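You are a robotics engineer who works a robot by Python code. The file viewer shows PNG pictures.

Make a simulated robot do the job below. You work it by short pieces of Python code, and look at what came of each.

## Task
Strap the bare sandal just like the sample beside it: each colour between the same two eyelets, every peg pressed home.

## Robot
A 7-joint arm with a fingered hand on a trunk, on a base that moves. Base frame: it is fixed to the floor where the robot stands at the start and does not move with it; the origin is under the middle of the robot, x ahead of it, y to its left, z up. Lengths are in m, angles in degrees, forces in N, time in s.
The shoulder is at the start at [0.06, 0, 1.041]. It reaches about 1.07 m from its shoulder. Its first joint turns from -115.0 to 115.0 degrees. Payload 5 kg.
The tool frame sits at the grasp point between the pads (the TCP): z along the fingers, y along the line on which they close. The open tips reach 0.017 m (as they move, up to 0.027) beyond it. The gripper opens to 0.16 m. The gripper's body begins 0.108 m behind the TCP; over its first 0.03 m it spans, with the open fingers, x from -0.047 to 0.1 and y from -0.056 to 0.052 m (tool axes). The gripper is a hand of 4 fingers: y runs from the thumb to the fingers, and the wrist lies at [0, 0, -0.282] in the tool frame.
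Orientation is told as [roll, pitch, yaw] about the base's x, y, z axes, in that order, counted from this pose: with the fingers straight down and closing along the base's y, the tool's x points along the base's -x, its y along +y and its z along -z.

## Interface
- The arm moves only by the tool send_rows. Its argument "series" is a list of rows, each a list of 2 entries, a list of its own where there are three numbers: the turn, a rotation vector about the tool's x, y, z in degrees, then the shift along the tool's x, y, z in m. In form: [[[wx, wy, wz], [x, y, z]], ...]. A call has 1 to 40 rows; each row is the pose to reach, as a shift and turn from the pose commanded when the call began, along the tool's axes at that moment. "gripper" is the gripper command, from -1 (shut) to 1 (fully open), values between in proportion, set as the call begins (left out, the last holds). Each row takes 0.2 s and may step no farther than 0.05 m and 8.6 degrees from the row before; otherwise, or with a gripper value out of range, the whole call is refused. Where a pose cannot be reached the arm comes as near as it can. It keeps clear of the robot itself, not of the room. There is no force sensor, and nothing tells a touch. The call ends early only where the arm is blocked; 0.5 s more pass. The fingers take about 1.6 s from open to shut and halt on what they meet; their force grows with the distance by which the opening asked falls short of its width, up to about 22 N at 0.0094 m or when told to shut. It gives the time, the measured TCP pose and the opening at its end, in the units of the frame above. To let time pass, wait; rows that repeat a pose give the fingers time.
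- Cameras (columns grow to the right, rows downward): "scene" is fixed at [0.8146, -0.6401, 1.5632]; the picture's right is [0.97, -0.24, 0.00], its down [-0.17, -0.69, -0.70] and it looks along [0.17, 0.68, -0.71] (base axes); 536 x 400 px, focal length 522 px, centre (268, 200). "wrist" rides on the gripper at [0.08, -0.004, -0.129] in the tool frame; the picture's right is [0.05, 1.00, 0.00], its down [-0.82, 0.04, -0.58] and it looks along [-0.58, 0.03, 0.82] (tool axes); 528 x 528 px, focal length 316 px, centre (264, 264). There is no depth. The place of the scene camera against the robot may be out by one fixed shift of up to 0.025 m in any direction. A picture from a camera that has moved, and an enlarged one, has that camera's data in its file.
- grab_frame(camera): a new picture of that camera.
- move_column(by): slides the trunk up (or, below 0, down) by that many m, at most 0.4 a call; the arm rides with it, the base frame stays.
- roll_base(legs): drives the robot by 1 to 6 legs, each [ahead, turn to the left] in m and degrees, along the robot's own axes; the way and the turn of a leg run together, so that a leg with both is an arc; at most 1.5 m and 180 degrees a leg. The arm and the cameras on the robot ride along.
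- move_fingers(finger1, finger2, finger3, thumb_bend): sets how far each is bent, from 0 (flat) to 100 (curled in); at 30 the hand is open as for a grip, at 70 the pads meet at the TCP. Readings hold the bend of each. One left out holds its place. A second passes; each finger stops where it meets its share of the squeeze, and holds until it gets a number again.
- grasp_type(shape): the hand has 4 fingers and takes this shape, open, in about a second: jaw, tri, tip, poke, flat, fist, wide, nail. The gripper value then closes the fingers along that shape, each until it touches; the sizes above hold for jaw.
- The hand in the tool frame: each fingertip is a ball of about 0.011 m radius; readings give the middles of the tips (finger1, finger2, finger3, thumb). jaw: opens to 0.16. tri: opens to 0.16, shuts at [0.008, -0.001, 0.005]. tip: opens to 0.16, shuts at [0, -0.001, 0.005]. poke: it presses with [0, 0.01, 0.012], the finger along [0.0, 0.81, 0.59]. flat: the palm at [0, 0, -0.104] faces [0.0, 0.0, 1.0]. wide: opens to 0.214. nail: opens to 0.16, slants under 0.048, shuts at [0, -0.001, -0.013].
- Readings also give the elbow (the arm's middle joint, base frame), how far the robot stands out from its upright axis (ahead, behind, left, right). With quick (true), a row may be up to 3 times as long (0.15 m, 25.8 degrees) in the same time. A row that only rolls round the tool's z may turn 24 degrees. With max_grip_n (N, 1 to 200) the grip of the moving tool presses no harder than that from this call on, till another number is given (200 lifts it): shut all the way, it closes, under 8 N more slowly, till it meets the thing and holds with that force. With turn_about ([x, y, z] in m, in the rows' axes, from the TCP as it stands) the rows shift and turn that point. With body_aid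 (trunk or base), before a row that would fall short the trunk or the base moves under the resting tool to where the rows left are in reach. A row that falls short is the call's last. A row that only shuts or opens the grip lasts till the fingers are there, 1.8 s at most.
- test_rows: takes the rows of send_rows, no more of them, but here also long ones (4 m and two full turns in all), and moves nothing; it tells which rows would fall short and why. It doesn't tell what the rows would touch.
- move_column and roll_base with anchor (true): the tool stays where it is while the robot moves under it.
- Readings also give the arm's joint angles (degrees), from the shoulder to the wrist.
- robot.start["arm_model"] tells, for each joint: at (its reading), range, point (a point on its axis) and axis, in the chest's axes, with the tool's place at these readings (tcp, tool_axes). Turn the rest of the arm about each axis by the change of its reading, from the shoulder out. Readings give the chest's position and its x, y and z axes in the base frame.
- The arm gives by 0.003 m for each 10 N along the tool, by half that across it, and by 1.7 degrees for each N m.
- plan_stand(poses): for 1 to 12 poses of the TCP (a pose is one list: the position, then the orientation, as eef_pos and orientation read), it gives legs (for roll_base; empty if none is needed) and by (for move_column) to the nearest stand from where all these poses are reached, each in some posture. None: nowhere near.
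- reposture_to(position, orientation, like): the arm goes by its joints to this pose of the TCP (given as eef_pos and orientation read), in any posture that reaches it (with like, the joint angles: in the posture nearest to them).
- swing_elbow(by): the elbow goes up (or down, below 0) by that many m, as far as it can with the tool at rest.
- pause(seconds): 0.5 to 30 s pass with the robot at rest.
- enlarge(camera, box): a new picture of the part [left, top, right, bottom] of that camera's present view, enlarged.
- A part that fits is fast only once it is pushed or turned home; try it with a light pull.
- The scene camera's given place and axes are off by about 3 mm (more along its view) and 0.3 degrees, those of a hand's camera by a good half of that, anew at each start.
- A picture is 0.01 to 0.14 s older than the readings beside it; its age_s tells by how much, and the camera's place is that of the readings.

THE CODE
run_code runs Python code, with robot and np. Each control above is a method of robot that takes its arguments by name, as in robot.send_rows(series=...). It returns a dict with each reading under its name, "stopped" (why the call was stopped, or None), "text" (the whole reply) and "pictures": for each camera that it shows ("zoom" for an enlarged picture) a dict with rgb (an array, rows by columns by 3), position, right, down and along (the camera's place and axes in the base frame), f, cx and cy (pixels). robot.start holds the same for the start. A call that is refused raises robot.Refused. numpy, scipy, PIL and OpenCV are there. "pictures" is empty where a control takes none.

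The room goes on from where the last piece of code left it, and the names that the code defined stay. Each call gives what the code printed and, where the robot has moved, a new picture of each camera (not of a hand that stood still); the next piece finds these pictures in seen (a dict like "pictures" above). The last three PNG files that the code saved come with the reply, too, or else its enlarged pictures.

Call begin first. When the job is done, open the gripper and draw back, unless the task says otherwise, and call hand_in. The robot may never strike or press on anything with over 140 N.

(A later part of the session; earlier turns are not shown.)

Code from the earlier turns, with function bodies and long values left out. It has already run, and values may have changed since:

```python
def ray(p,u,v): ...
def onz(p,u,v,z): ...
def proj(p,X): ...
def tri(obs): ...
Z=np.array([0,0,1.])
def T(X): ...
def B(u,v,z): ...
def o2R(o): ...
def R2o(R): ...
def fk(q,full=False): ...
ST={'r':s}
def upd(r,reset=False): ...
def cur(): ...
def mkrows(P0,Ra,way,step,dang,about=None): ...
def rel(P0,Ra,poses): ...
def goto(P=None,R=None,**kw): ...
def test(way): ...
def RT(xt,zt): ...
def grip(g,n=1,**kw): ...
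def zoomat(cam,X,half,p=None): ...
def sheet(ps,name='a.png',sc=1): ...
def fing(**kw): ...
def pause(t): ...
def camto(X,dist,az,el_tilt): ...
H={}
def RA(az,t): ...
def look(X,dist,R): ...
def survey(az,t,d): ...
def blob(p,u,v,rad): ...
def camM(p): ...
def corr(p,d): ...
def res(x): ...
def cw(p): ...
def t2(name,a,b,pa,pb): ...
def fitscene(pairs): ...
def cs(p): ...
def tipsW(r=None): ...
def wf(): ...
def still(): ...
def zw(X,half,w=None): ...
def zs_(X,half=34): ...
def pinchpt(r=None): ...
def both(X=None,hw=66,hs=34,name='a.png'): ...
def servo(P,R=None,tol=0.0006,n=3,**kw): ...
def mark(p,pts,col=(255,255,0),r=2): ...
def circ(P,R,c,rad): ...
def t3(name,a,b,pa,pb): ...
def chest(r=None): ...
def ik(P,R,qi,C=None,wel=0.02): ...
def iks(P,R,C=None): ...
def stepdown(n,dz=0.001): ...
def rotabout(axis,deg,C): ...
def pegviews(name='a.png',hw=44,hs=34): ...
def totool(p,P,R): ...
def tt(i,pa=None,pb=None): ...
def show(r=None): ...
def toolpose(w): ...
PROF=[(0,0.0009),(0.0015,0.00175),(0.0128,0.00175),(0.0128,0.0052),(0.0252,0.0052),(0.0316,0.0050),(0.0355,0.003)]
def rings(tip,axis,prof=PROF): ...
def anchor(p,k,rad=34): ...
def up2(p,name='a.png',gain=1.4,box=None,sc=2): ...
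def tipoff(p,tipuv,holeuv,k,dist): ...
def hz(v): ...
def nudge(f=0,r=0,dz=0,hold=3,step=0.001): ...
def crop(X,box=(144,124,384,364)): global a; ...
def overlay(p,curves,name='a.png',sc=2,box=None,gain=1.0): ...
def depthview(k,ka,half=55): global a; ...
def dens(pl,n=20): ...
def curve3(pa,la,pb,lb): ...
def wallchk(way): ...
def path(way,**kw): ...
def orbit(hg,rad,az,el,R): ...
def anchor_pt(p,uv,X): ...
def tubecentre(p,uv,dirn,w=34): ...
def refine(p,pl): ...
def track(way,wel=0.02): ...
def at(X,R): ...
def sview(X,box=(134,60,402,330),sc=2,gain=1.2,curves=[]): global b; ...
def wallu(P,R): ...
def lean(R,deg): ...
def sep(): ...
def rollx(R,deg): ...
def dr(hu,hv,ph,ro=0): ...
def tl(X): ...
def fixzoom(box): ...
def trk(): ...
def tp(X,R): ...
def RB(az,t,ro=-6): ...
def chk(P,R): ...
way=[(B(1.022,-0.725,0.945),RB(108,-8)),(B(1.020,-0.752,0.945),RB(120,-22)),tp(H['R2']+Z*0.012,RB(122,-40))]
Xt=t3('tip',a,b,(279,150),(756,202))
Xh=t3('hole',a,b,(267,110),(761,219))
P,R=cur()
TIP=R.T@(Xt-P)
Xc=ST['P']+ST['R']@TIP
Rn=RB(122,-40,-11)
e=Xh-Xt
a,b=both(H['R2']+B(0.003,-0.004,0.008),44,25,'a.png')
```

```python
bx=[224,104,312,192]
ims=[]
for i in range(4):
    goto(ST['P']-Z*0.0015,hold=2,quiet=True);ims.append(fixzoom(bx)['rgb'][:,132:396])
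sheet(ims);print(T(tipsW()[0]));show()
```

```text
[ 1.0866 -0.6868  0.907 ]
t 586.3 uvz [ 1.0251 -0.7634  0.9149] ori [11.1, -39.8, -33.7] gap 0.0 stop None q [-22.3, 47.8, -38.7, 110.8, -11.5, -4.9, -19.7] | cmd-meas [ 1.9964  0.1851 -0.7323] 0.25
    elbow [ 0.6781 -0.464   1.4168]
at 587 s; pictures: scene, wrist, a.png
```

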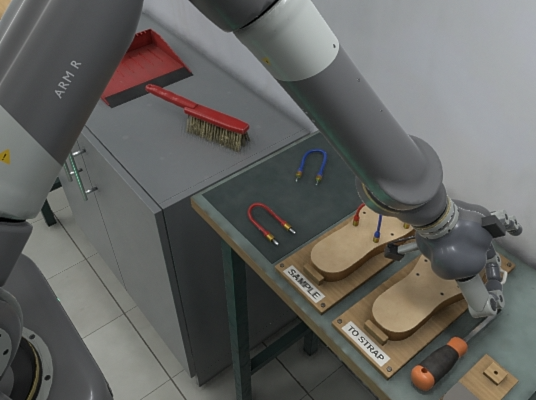

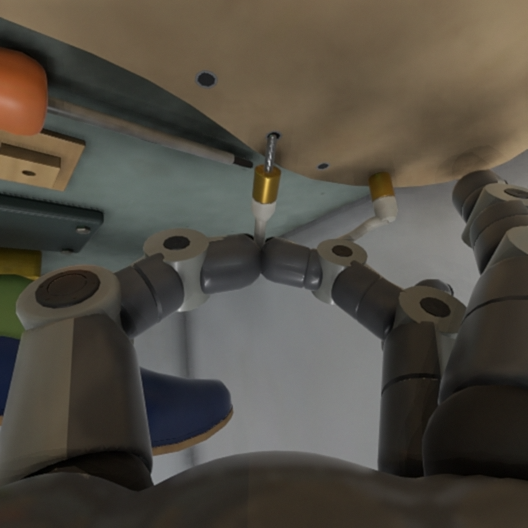

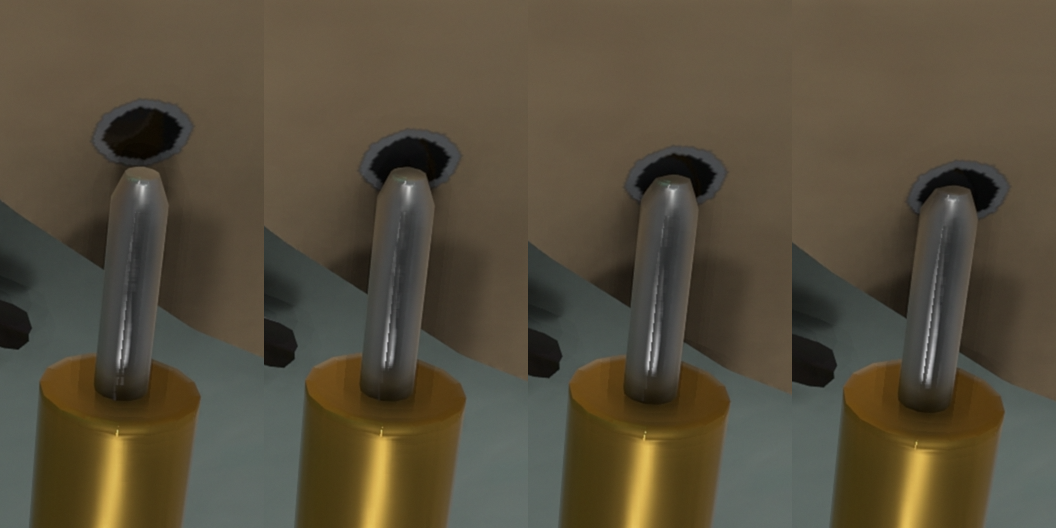

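```python
PE0=ST['P'].copy();hE=B(np.cos(np.radians(121)),np.sin(np.radians(121)),0);al0=np.radians(29)
def er(al,c=0.002,L=0.0315):
    al=np.radians(al);return PE0+(L-c)*(-hE*np.cos(al)+Z*np.sin(al))-L*(-hE*np.cos(al0)+Z*np.sin(al0)),ST['R']
bx=[194,100,334,240];ims=[]
for al in (31,42,55):
    path([er(al)],step=0.0015,hold=2,quiet=True);ims.append(fixzoom(bx)['rgb'][:,88:440])
sheet(ims);show()
```

```text
t 590.2 uvz [ 1.0186 -0.7515  0.9229] ori [11.1, -39.8, -33.7] gap 0.0 stop None q [-24.5, 46.4, -40.0, 112.3, -11.3, -4.2, -19.8] | cmd-meas [ 3.0396 -2.6851  0.1612] 0.25
    elbow [ 0.6703 -0.4589  1.4223]
at 590 s; pictures: scene, wrist, a.png
```

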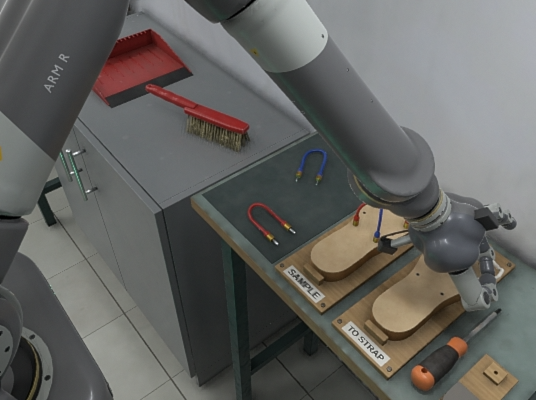

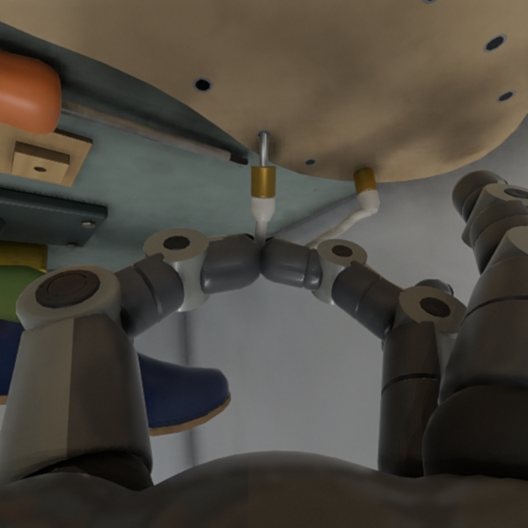

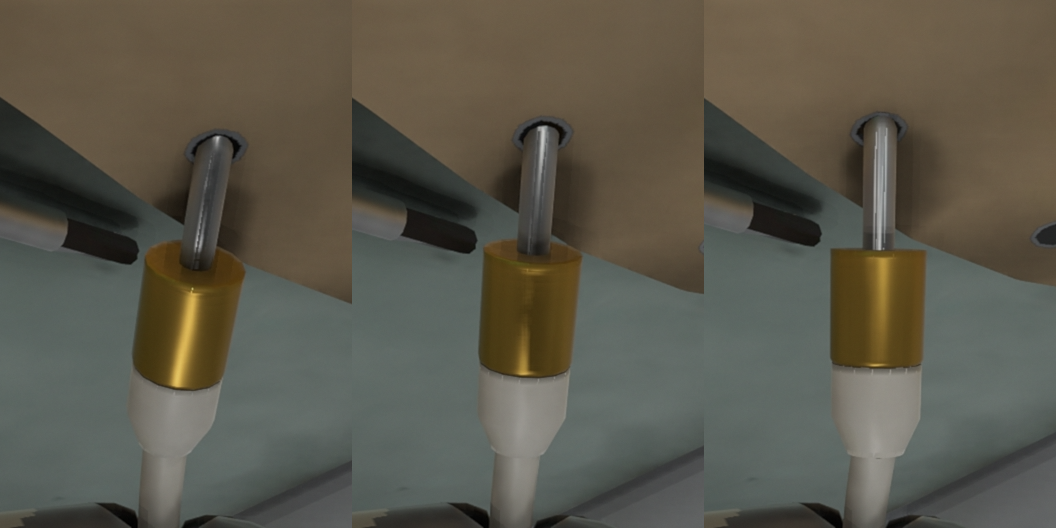

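```python
def hingepos(p,uv,holeuv,k,L,near=True):
    Hh=onz(p,*holeuv,H[k][2]);o,d=ray(p,*uv)
    bq=d@(Hh-o);disc=bq*bq-(Hh-o)@(Hh-o)+L*L
    P,R=cur()
    for s in ([bq-np.sqrt(disc),bq+np.sqrt(disc)] if disc>0 else [bq]):
        X=o+s*d;print('rel hole',(T(X-Hh)*1000).round(1),'tool',(R.T@(X-P)*1000).round(1))
    print('hole',T(Hh))
a=fixzoom(bx)
hingepos(a,(88+877-704,440),(88+879-704,130),'R2',0.0325)
overlay(a,[[H['R2']+(onz(a,263,130,0.889)-H['R2'])+Z*h for h in np.linspace(0,0.04,21)]],sc=1.5)
```

```text
rel hole [ 2.6 -8.6 31.2] tool [ 23.2   0.6 -16. ]
rel hole [  8.5 -14.7  27.7] tool [19.1  0.8 -7.8]
hole [ 0.9992 -0.7203  0.889 ]
at 590 s; pictures: a.png
```

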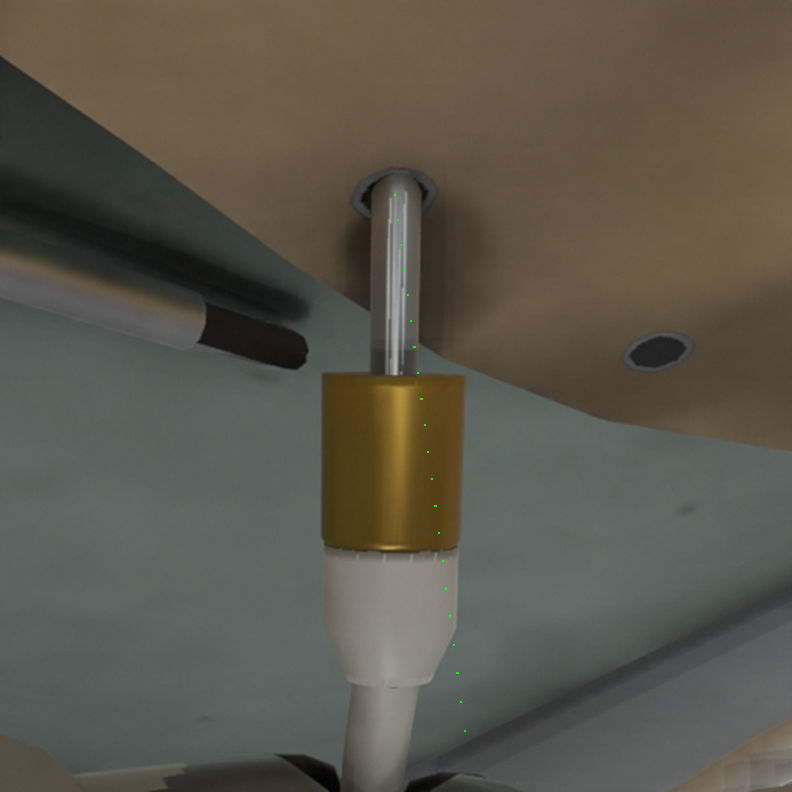

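```python
ims=[]
for d in (B(0,0.001,-0.002),B(-0.001,0.004,-0.001),B(-0.0015,0.004,-0.0015)):
    goto(ST['P']+d,step=0.001,hold=2,quiet=True);a=fixzoom(bx)
    c=onz(a,*blob(a,*proj(a,H['R3']),30),0.889)-H['R3'] if blob(a,*proj(a,H['R3']),30) else 0
    ims.append(overlay(a,[[H['R2']+c+Z*h for h in np.linspace(0,0.04,21)]],sc=1,name=None)[:,88:440])
sheet(ims);show()
```

```text
t 594.3 uvz [ 1.0166 -0.7447  0.9201] ori [11.1, -39.8, -33.7] gap 0.0 stop None q [-26.1, 47.0, -40.6, 112.9, -10.4, -4.5, -19.1] | cmd-meas [ 2.5276 -0.4155 -1.5388] 0.25
    elbow [ 0.6695 -0.449   1.4217]
at 594 s; pictures: scene, wrist, a.png
```

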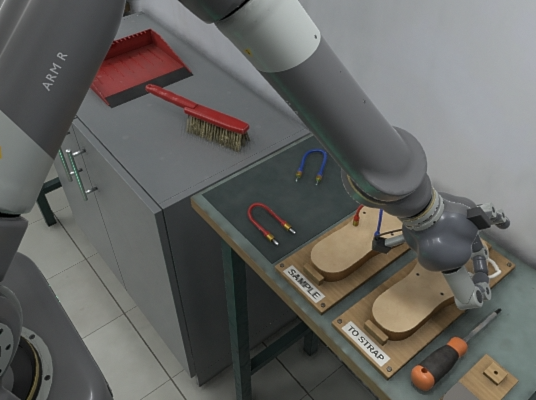

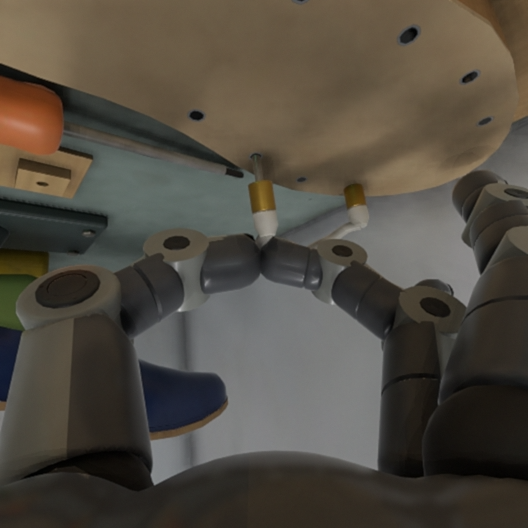

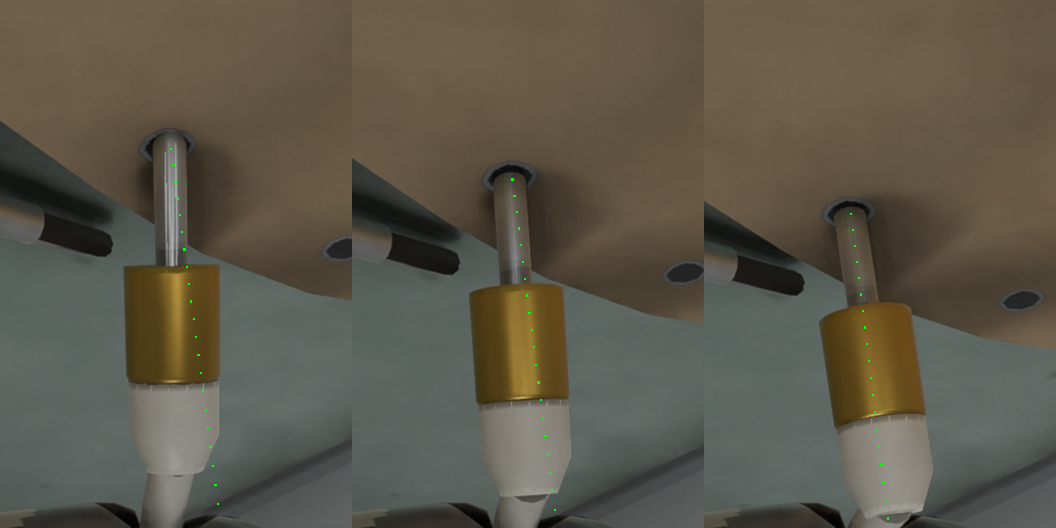

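```python
a=fixzoom([205,135,335,265]);a=anchor(a,'R3',30)
Hh=H['R2']
o1=overlay(a,rings(Hh-Z*0.002,Z,[(0.002,0.0031)]+PROF[3:]),name=None,sc=1,gain=1.4)
b=zs_(H['R2']+Z*0.015,30)
sheet([o1,b])
```

```text
anchor R3 [392.2 181.2] [-1.1598 -0.3324  0.    ]
at 594 s; pictures: a.png
```

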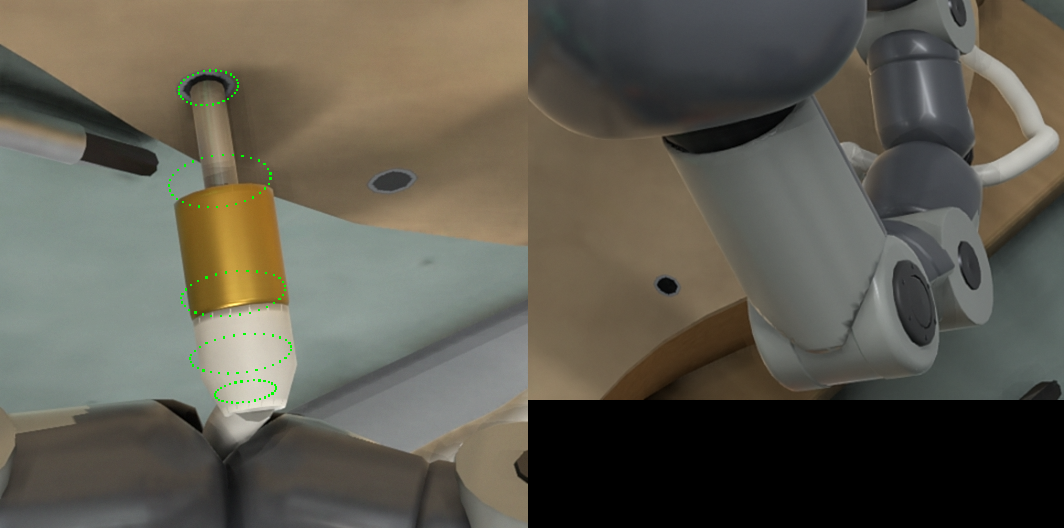

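```python
ims=[];hE=B(np.cos(np.radians(127)),np.sin(np.radians(127)),0)
bx=[200,140,330,270]
for d in (0.003,0.003,0.003):
    goto(ST['P']+hE*d,step=0.001,hold=2,quiet=True);a=anchor(fixzoom(bx),'R3',30)
    ims.append(overlay(a,rings(H['R2']-Z*0.002,Z,[(0.002,0.0031)]+PROF[3:]),name=None,sc=1,gain=1.4)[:,40:392])
sheet(ims);show()
```

```text
anchor R3 [410.6 175.4] [-1.6829  0.6604  0.    ]
anchor R3 [399.  187.5] [-2.6691  1.7709  0.    ]
anchor R3 [400.8 196.5] [-2.9296  1.8327  0.    ]
t 597.6 uvz [ 1.0106 -0.7365  0.9196] ori [11.1, -39.8, -33.7] gap 0.0 stop None q [-27.8, 46.8, -41.5, 114.2, -9.8, -4.9, -18.7] | cmd-meas [ 3.1364 -1.4683 -1.0388] 0.25
    elbow [ 0.6655 -0.4422  1.4249]
at 598 s; pictures: scene, wrist, a.png
```

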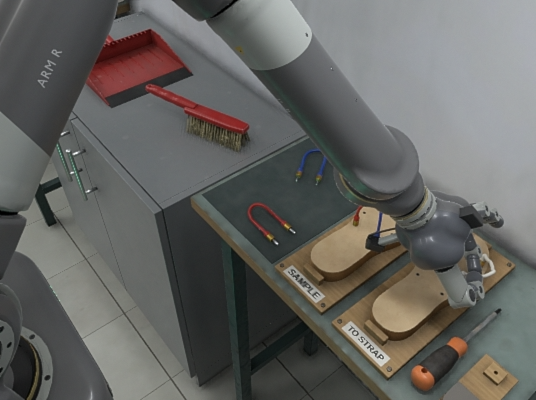

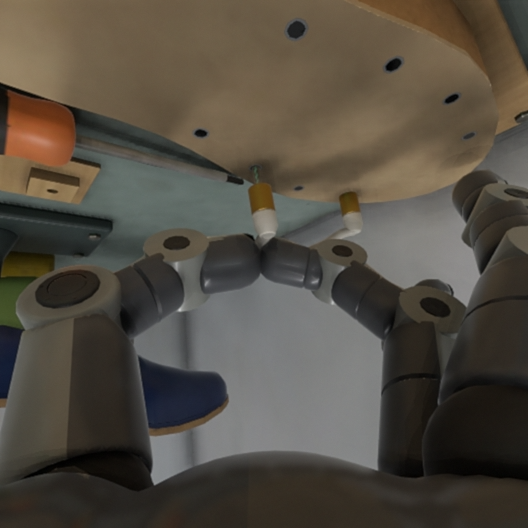

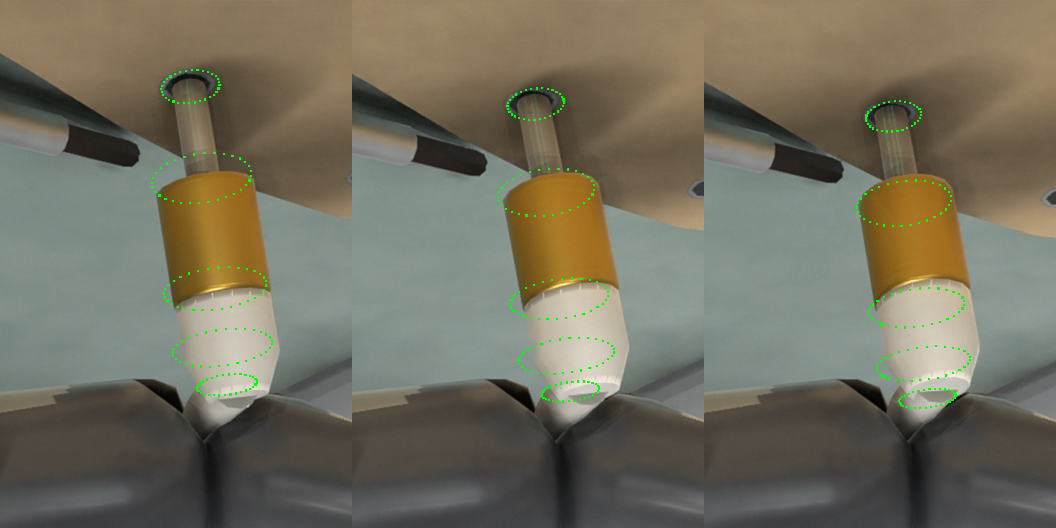

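```python
goto(ST['P']+Z*0.010,step=0.002,hold=2,quiet=True);a1=zw(pinchpt()+B(-0.012,0.02,-0.02),65)
goto(ST['P']+Z*0.014,step=0.002,hold=2);a,b=both(pinchpt()+B(-0.012,0.02,-0.02),65,34,'b.png')
sheet([a1,a])
```

```text
t 601.0 uvz [ 1.0123 -0.7356  0.9422] ori [11.1, -39.8, -33.5] gap 0.0 stop None q [-28.2, 43.8, -42.0, 114.3, -11.5, -2.1, -20.3] | cmd-meas [ 1.4224 -2.3356  0.3612] 0.22
    elbow [ 0.6548 -0.4469  1.4379]
at 601 s; pictures: scene, wrist, b.png, a.png
```

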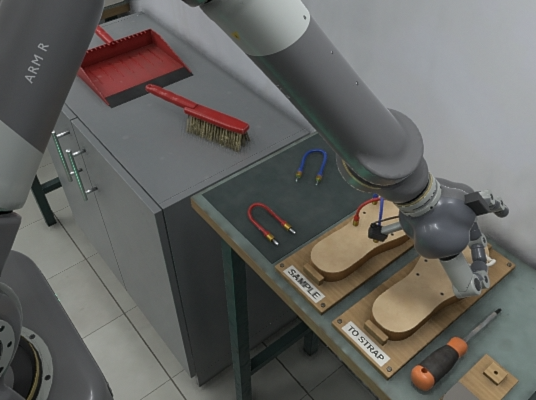

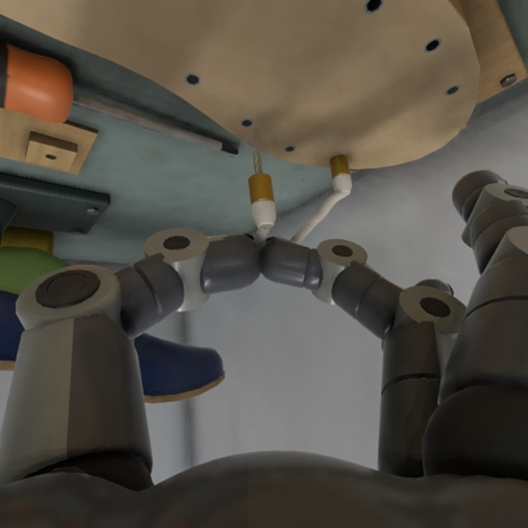

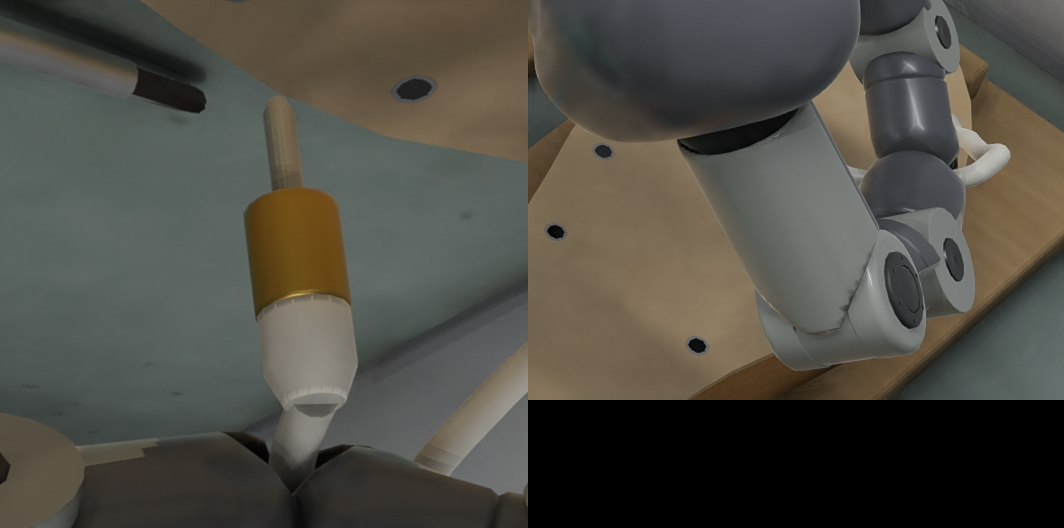

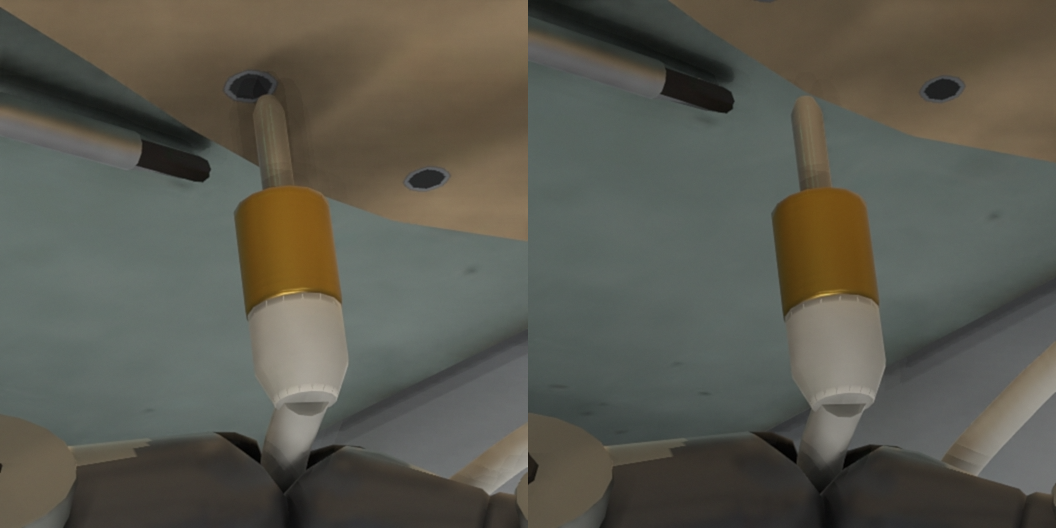

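```python
way=[(B(1.014,-0.725,0.947),RB(112,-22,-8)),(B(1.022,-0.70,0.947),RB(85,-20,-6)),(B(1.045,-0.675,0.947),RB(55,-20,-6))]
for w_ in way: chk(*w_);print(wallu(*w_))
path(way[:1],step=0.005,dang=2.5,hold=1);a1=zw(pinchpt()+B(-0.008,0.02,-0.025),65)
path(way[1:],step=0.005,dang=3,hold=3)
a,b=both(pinchpt()+B(0.012,0.016,-0.035),65,34,'b.png');sheet([a1,a])
```

```text
pinch [ 1.014 -0.725  0.947] f1 [ 1.0887 -0.6607  0.9448] f3 [ 1.1106 -0.7123  0.9667] cam [ 0.9683 -0.5991  1.0113] [ 0.9597 -0.5898  1.0407] thumb [ 0.9229 -0.7488  0.977 ] dR4 0.063
1.1246189877019002
pinch [ 1.022 -0.7    0.947] f1 [ 1.1179 -0.6777  0.9428] f3 [ 1.114  -0.7343  0.9627] cam [ 1.042  -0.5698  1.0157] [ 1.0396 -0.5587  1.0456] thumb [ 0.9312 -0.6798  0.9804] dR4 0.059
1.1319426109828805
pinch [ 1.045 -0.675  0.947] f1 [ 1.1393 -0.7036  0.9428] f3 [ 1.1075 -0.7507  0.9627] cam [ 1.1274 -0.5723  1.0157] [ 1.1309 -0.5614  1.0456] thumb [ 0.9764 -0.6121  0.9804] dR4 0.059
1.1532550861897435
t 603.2 uvz [ 1.0132 -0.7221  0.9469] ori [8.0, -21.8, -43.8] gap 0.0 stop None q [-7.9, 37.9, -21.0, 100.9, -12.0, 29.2, -33.8] | cmd-meas [ 0.8141 -2.9238  0.1   ] 0.36
    elbow [ 0.6511 -0.5383  1.4608]
t 608.1 uvz [ 1.0432 -0.6744  0.9471] ori [5.6, -19.8, -100.6] gap 0.0 stop None q [-17.4, 57.9, -35.3, 68.4, -11.2, 76.7, 3.0] | cmd-meas [ 1.8495 -0.5895 -0.1   ] 0.49
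    elbow [ 0.7214 -0.479   1.3573]
at 608 s; pictures: scene, wrist, b.png, a.png
```

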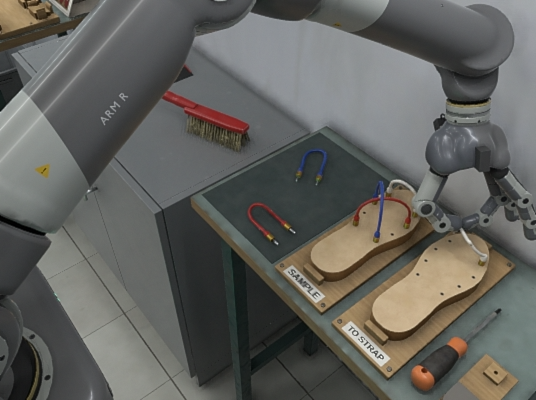

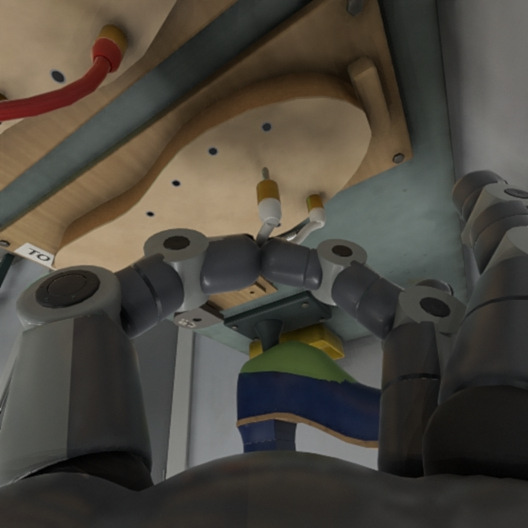

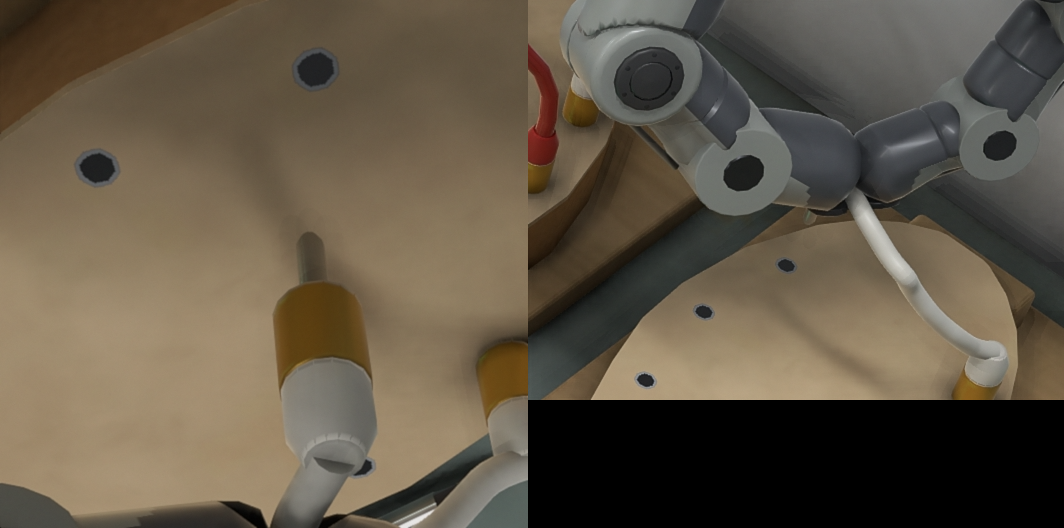

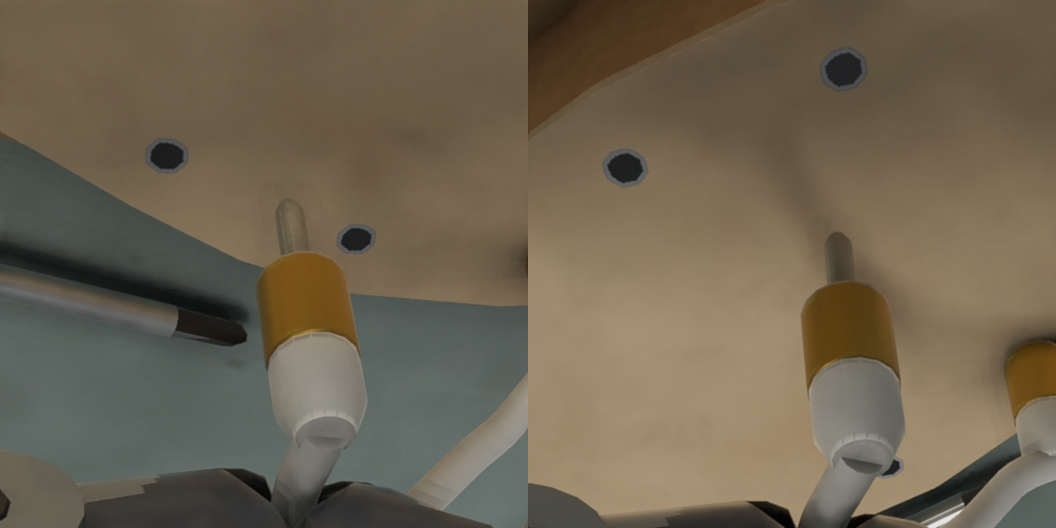

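```python
Xt=t3('tip',a,b,(311,238),(809,221));Xh=t3('hole',a,b,(316,69),(787,265));print(T(Xh-Xt)*1000)
P,R=cur();TIP=R.T@(Xt-P);print((TIP*1000).round(1))
Pn=ST['P']+(Xh-Xt)+Z*0.005;print(wallu(Pn,ST['R']));chk(Pn,ST['R'])
goto(Pn,step=0.003,hold=4)
a,b=both(H['L4']+Z*0.010,44,25,'a.png')
```

```text
tip [ 1.0577 -0.6575  0.9155] [0.305 0.305]
hole [ 1.0627 -0.654   0.8896] [0.3497 0.3497]
[  4.9745   3.4712 -25.8938]
[31.6  0.  22.3]
1.1582295558909164
pinch [ 1.05   -0.6715  0.9261] f1 [ 1.1442 -0.7002  0.9219] f3 [ 1.1124 -0.7473  0.9418] cam [ 1.1324 -0.5688  0.9948] [ 1.1359 -0.558   1.0247] thumb [ 0.9814 -0.6087  0.9595] dR4 0.049
t 610.7 uvz [ 1.0482 -0.6696  0.9263] ori [5.6, -19.8, -100.6] gap 0.0 stop None q [-17.0, 60.4, -34.6, 66.7, -10.4, 75.8, 4.1] | cmd-meas [ 1.7626 -1.9549 -0.1938] 0.49
    elbow [ 0.7315 -0.4795  1.3433]
at 611 s; pictures: scene, wrist, a.png
```

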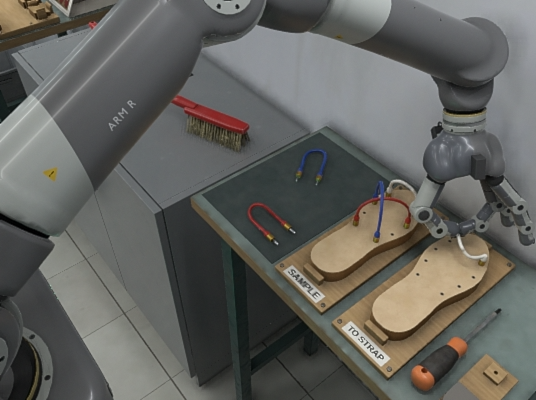

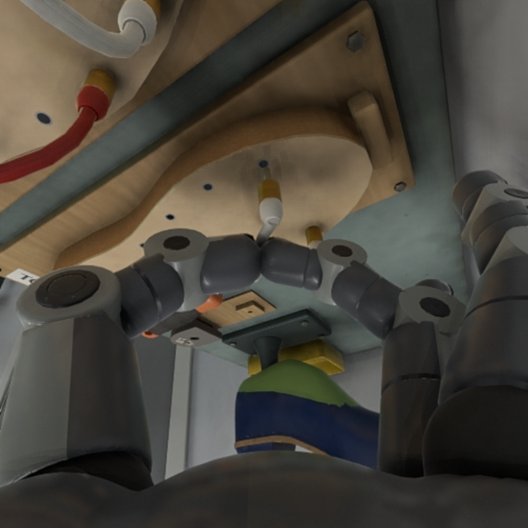

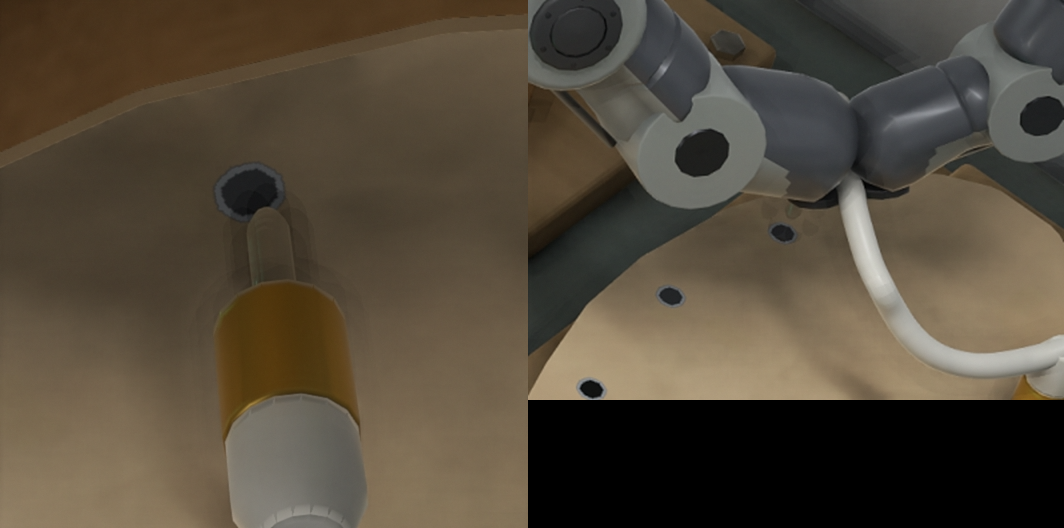

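```python
Xt=t3('tip',a,b,(268,214),(791,217));Xh=t3('hole',a,b,(250,191),(783,233));e=Xh-Xt;print(T(e)*1000)
goto(ST['P']+e+Z*0.002,step=0.001,hold=4)
a,b=both(H['L4']+Z*0.005,44,16,'a.png')
```

```text
tip [ 1.0634 -0.6536  0.8937] [0.0166 0.0166]
hole [ 1.0621 -0.6537  0.8896] [0.0766 0.0766]
[-1.3741 -0.1524 -4.0401]
t 612.2 uvz [ 1.0473 -0.6696  0.9249] ori [5.6, -19.8, -100.6] gap 0.0 stop None q [-17.1, 60.2, -34.6, 67.4, -10.2, 75.2, 4.3] | cmd-meas [ 1.2823 -2.0751 -0.8339] 0.49
    elbow [ 0.7283 -0.4794  1.3437]
at 612 s; pictures: scene, wrist, a.png
```

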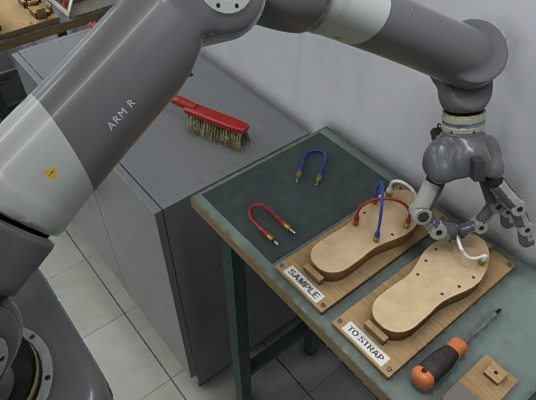

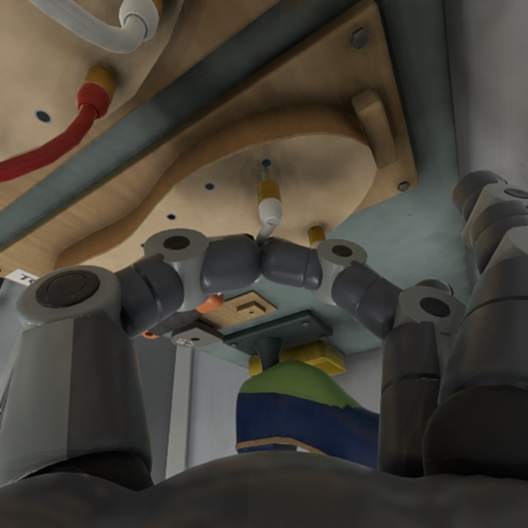

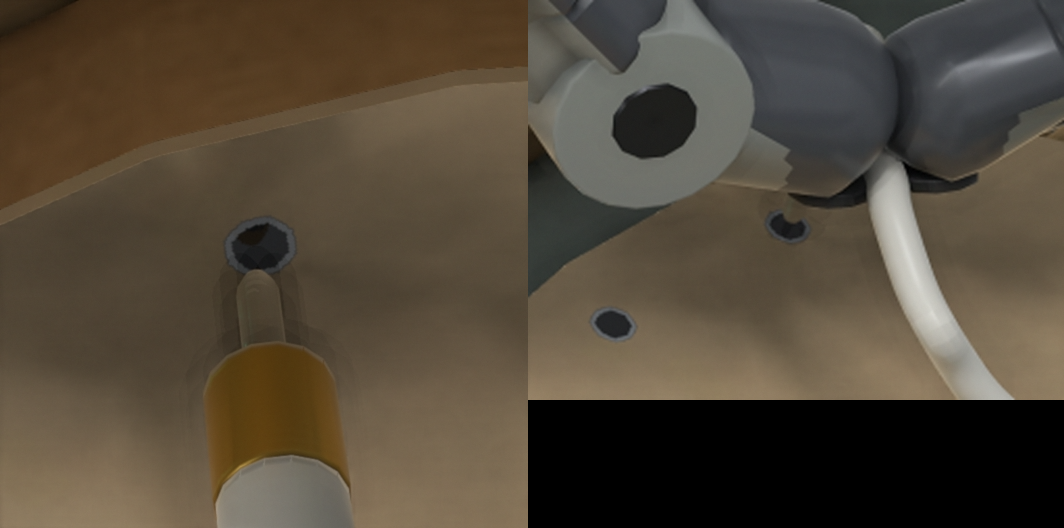

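```python
Xt=t3('tip',a,b,(257,275),(792,218));Xh=t3('hole',a,b,(261,244),(787,227));e=Xh-Xt;print(T(e)*1000)
goto(ST['P']+e+Z*0.001,step=0.001,hold=4,quiet=True)
bx=[222,130,310,218];ims=[fixzoom(bx)['rgb'][:,132:396]]
for i in range(3):
    goto(ST['P']-Z*0.0015,hold=3,quiet=True);ims.append(fixzoom(bx)['rgb'][:,132:396])
sheet([np.clip(i*1.5,0,255).astype(np.uint8) for i in ims]);show()
```

```text
tip [ 1.061  -0.6546  0.893 ] [0.2737 0.2737]
hole [ 1.0618 -0.6542  0.8902] [0.3639 0.3639]
[ 0.8071  0.4593 -2.8877]
t 616.4 uvz [ 1.0474 -0.6701  0.9177] ori [5.6, -19.8, -100.6] gap 0.0 stop None q [-16.9, 60.8, -34.4, 67.1, -10.0, 74.9, 4.5] | cmd-meas [ 1.9823 -1.1273 -0.0217] 0.49
    elbow [ 0.7332 -0.4746  1.3381]
at 616 s; pictures: scene, wrist, a.png
```

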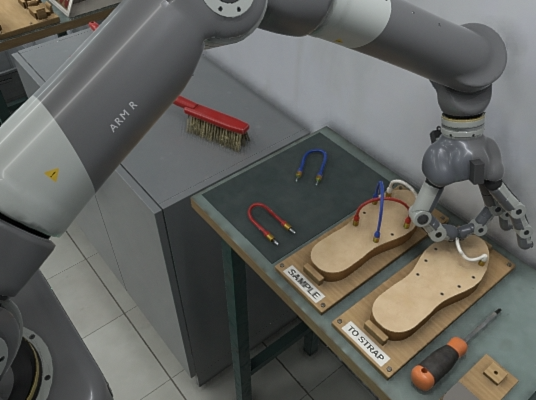

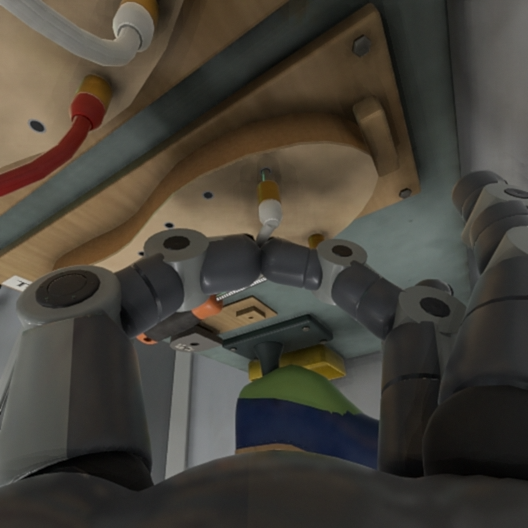

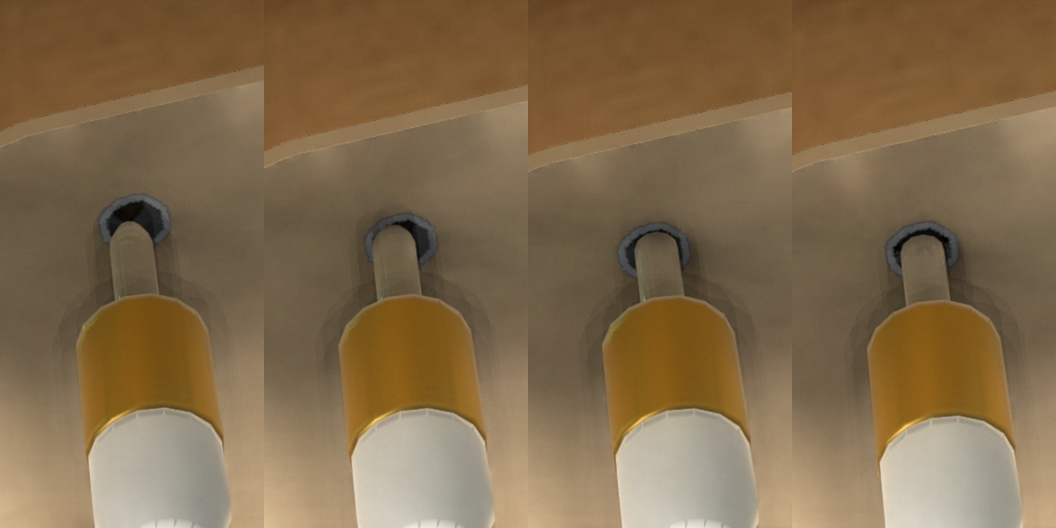

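```python
bx=[212,150,322,260];ims=[]
def ov(a,k,depth,gain=1.5): return overlay(a,rings(H[k]-Z*depth,Z,[(depth,0.0031)]+PROF[3:]),name=None,sc=1,gain=gain)
def anch(p,k,rad=30):
    c=blob(p,*proj(p,H[k]),rad);X=onz(p,*c,H[k][2]);q=dict(p);q['position']=p['position']+H[k]-X;return q
bx=[196,140,326,270]
for i in range(3):
    goto(ST['P']-Z*0.002,hold=3,quiet=True);a=anch(fixzoom(bx),'L3');ims.append(ov(a,'L4',0.005)[:,110:462])
sheet(ims);show()
```

```text
t 619.1 uvz [ 1.0475 -0.6702  0.9131] ori [5.6, -19.8, -100.6] gap 0.0 stop None q [-17.0, 61.1, -34.2, 67.3, -9.7, 74.2, 5.0] | cmd-meas [ 1.9328 -0.9949 -1.4217] 0.49
    elbow [ 0.7303 -0.478   1.3388]
at 619 s; pictures: scene, wrist, a.png
```

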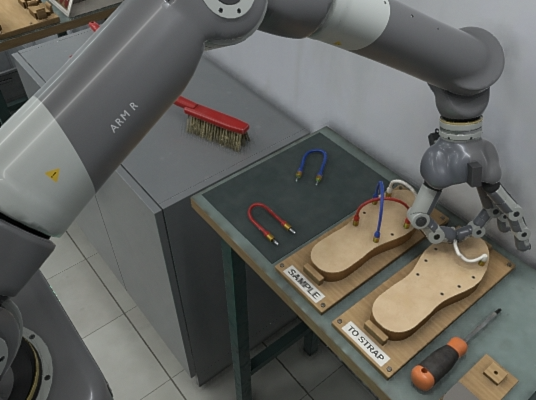

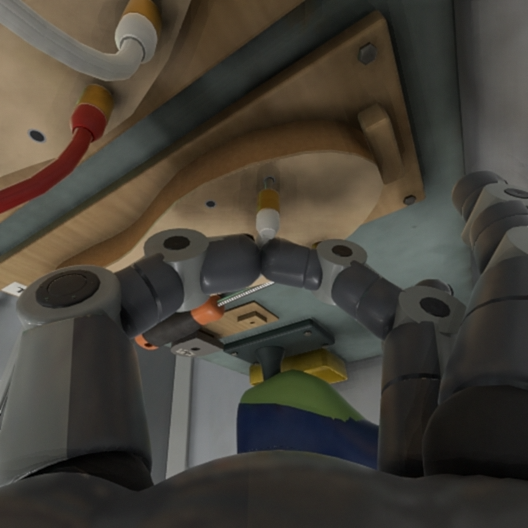

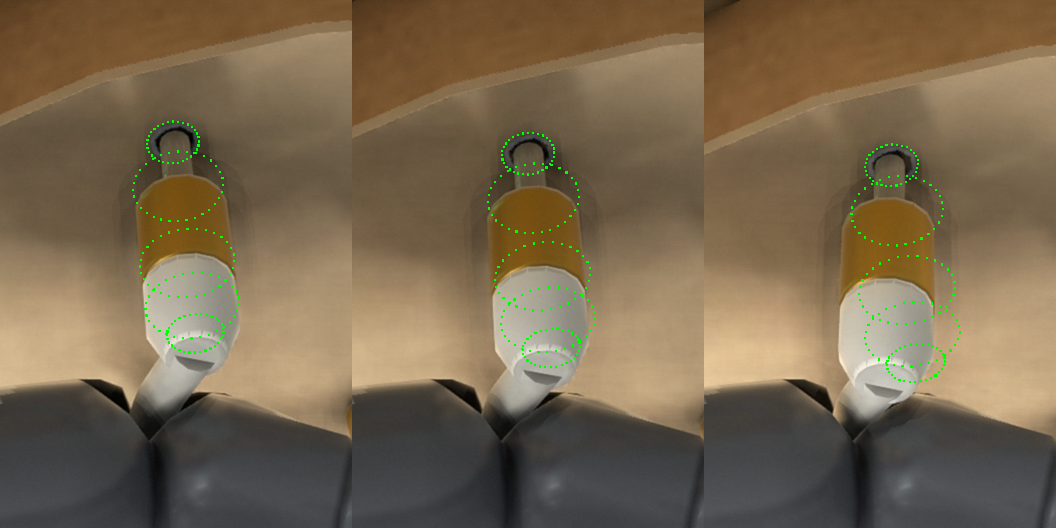

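```python
nudge(r=2.5,dz=1)
P0=ST['P'].copy();ims=[]
def wig(P0,rad,n=2,dz=0):
    way=[(P0+B(rad*np.cos(t),rad*np.sin(t),dz*t/(2*np.pi*n)),ST['R']) for t in np.arange(0,2*np.pi*n+0.01,np.pi/4)]+[(P0+Z*dz,ST['R'])]
    path(way,hold=2,quiet=True)
a=anch(fixzoom(bx),'L3');ims.append(ov(a,'L4',0.005)[:,110:462])
for i in range(2):
    wig(ST['P'].copy(),0.003,2,-0.001)
    a=anch(fixzoom(bx),'L3');ims.append(ov(a,'L4',0.005)[:,110:462])
sheet(ims);show()
```

```text
Traceback (most recent call last):
  File "code141", line 9, in <module>
    a=anch(fixzoom(bx),'L3');ims.append(ov(a,'L4',0.005)[:,110:462])
  File "code140", line 4, in anch
    c=blob(p,*proj(p,H[k]),rad);X=onz(p,*c,H[k][2]);q=dict(p);q['position']=p['position']+H[k]-X;return q
                                  ~~~^^^^^^^^^^^^^^
TypeError: Value after * must be an iterable, not NoneType
at 629 s; pictures: scene, wrist, 893_zoom.png, 895_zoom.png, 897_zoom.png
```

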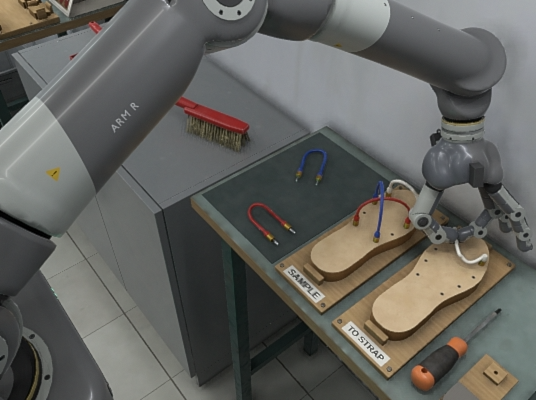

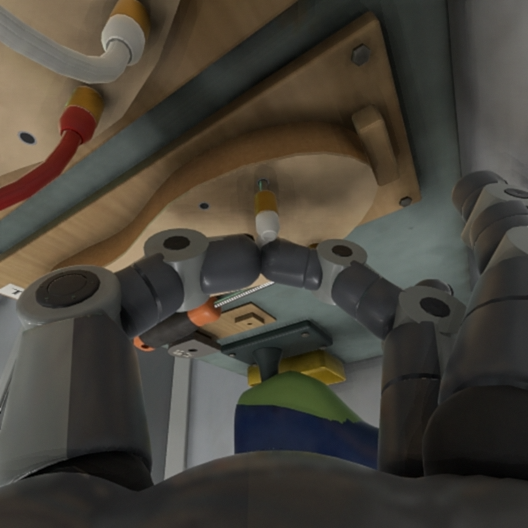

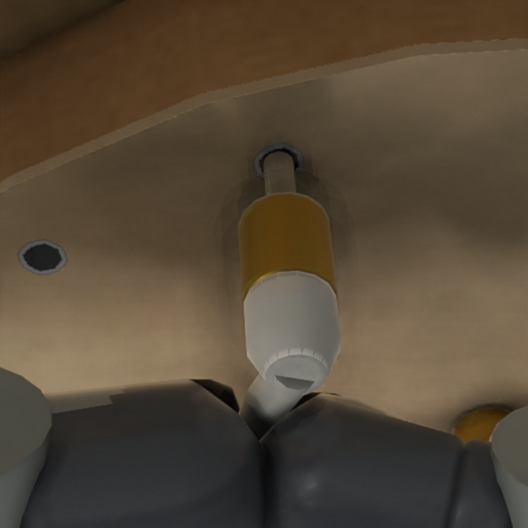

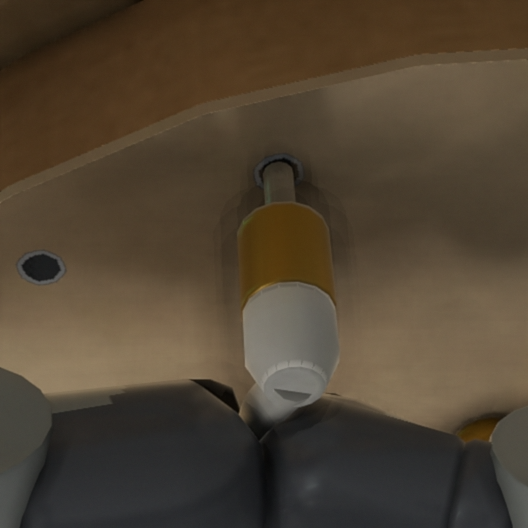

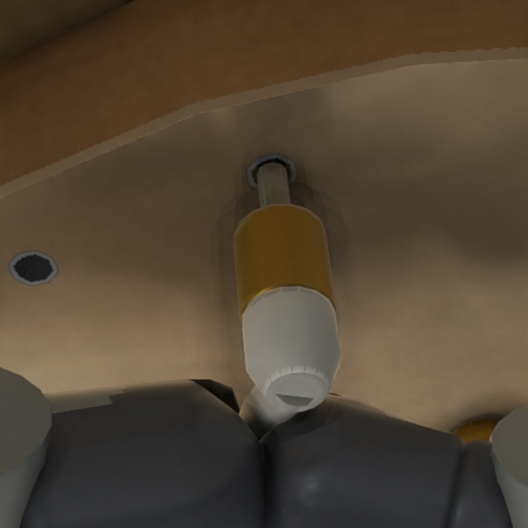

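```python
grip(-1,2,max_grip_n=20)
bx=[186,150,326,290];ims=[]
def snap(depth=0.002,k='L4',ka='L3',sl=(110,462)):
    a=fixzoom(bx)
    try: a=anch(a,ka)
    except Exception: print('no anchor')
    ims.append(ov(a,k,depth)[:,sl[0]:sl[1]]);return a
snap()
nudge(f=1.5,dz=-3);snap()
nudge(f=2.5,dz=-3);snap()
sheet(ims);show();print(ST['r']['fingertips'])
```

```text
grip -1 gap 0.0 bend [27.0, 75.0, 27.0, 85.0] tips [[0.0303, 0.0954, 0.0037], [0.0002, 0.0069, -0.01], [-0.03, 0.0947, 0.0041], [0.0002, -0.0118, -0.013]] None
t 632.4 uvz [ 1.0514 -0.6669  0.9059] ori [5.7, -19.6, -100.6] gap 0.0 stop None q [-17.5, 62.8, -35.6, 65.9, -7.9, 74.6, 4.2] | cmd-meas [ 2.255  -2.3619 -1.2217] 0.53
    elbow [ 0.7357 -0.4787  1.3271]
[[0.0303, 0.0954, 0.0037], [0.0002, 0.0069, -0.01], [-0.0298, 0.0942, 0.0034], [0.0002, -0.0118, -0.013]]
at 632 s; pictures: scene, wrist, a.png
```

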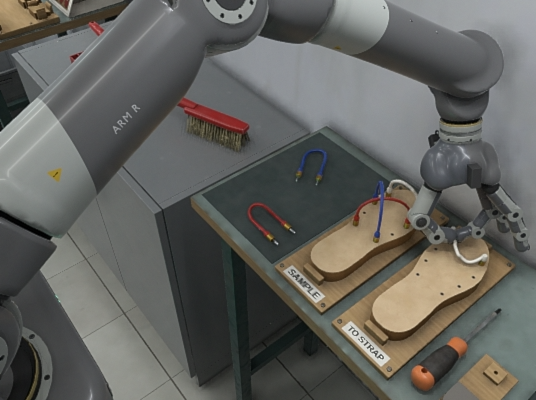

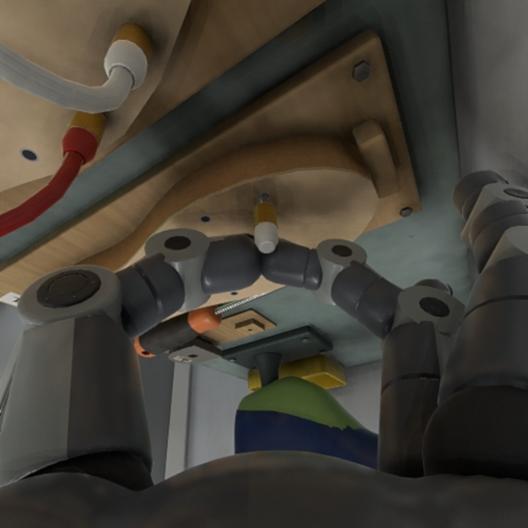

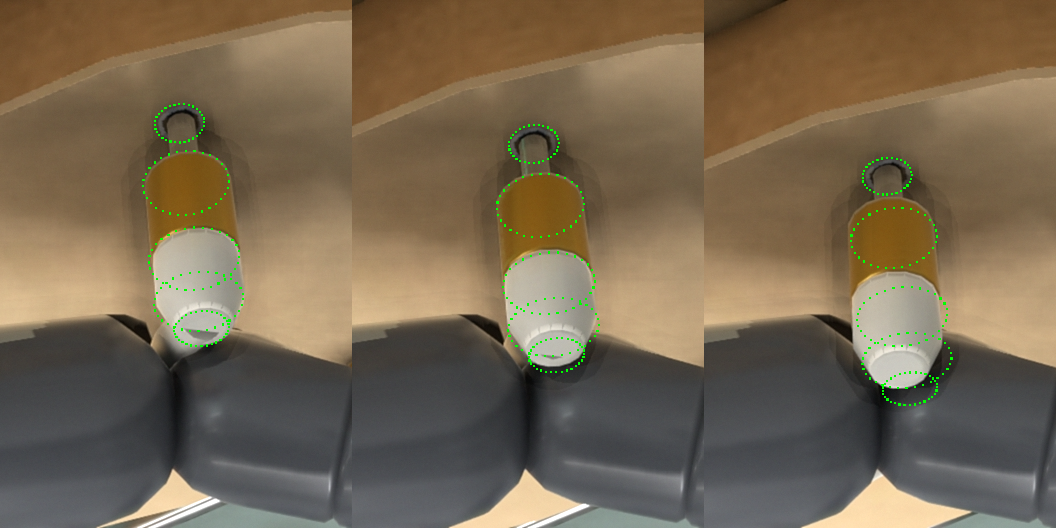

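```python
ims=[];bx=[186,165,326,305]
nudge(f=-0.7,r=0.8,dz=-2);snap(0.005);print(ST['r']['eef_pos'][2]-ST['P'][2])
nudge(dz=-2);snap(0.007);print(ST['r']['eef_pos'][2]-ST['P'][2])
nudge(dz=-2);snap(0.009)
sheet(ims);show();print(ST['r']['fingertips'])
```

```text
0.002221654970328113
0.001621654970328068
t 635.9 uvz [ 1.0529 -0.6707  0.9022] ori [5.6, -19.7, -100.5] gap 0.0 stop None q [-17.2, 63.2, -35.4, 65.8, -7.7, 74.1, 4.4] | cmd-meas [ 1.1095  0.4571 -3.5217] 0.5
    elbow [ 0.7386 -0.4765  1.3261]
[[0.0303, 0.0954, 0.0037], [0.0002, 0.0069, -0.01], [-0.0298, 0.0942, 0.0034], [0.0002, -0.0118, -0.013]]
at 636 s; pictures: scene, wrist, a.png
```

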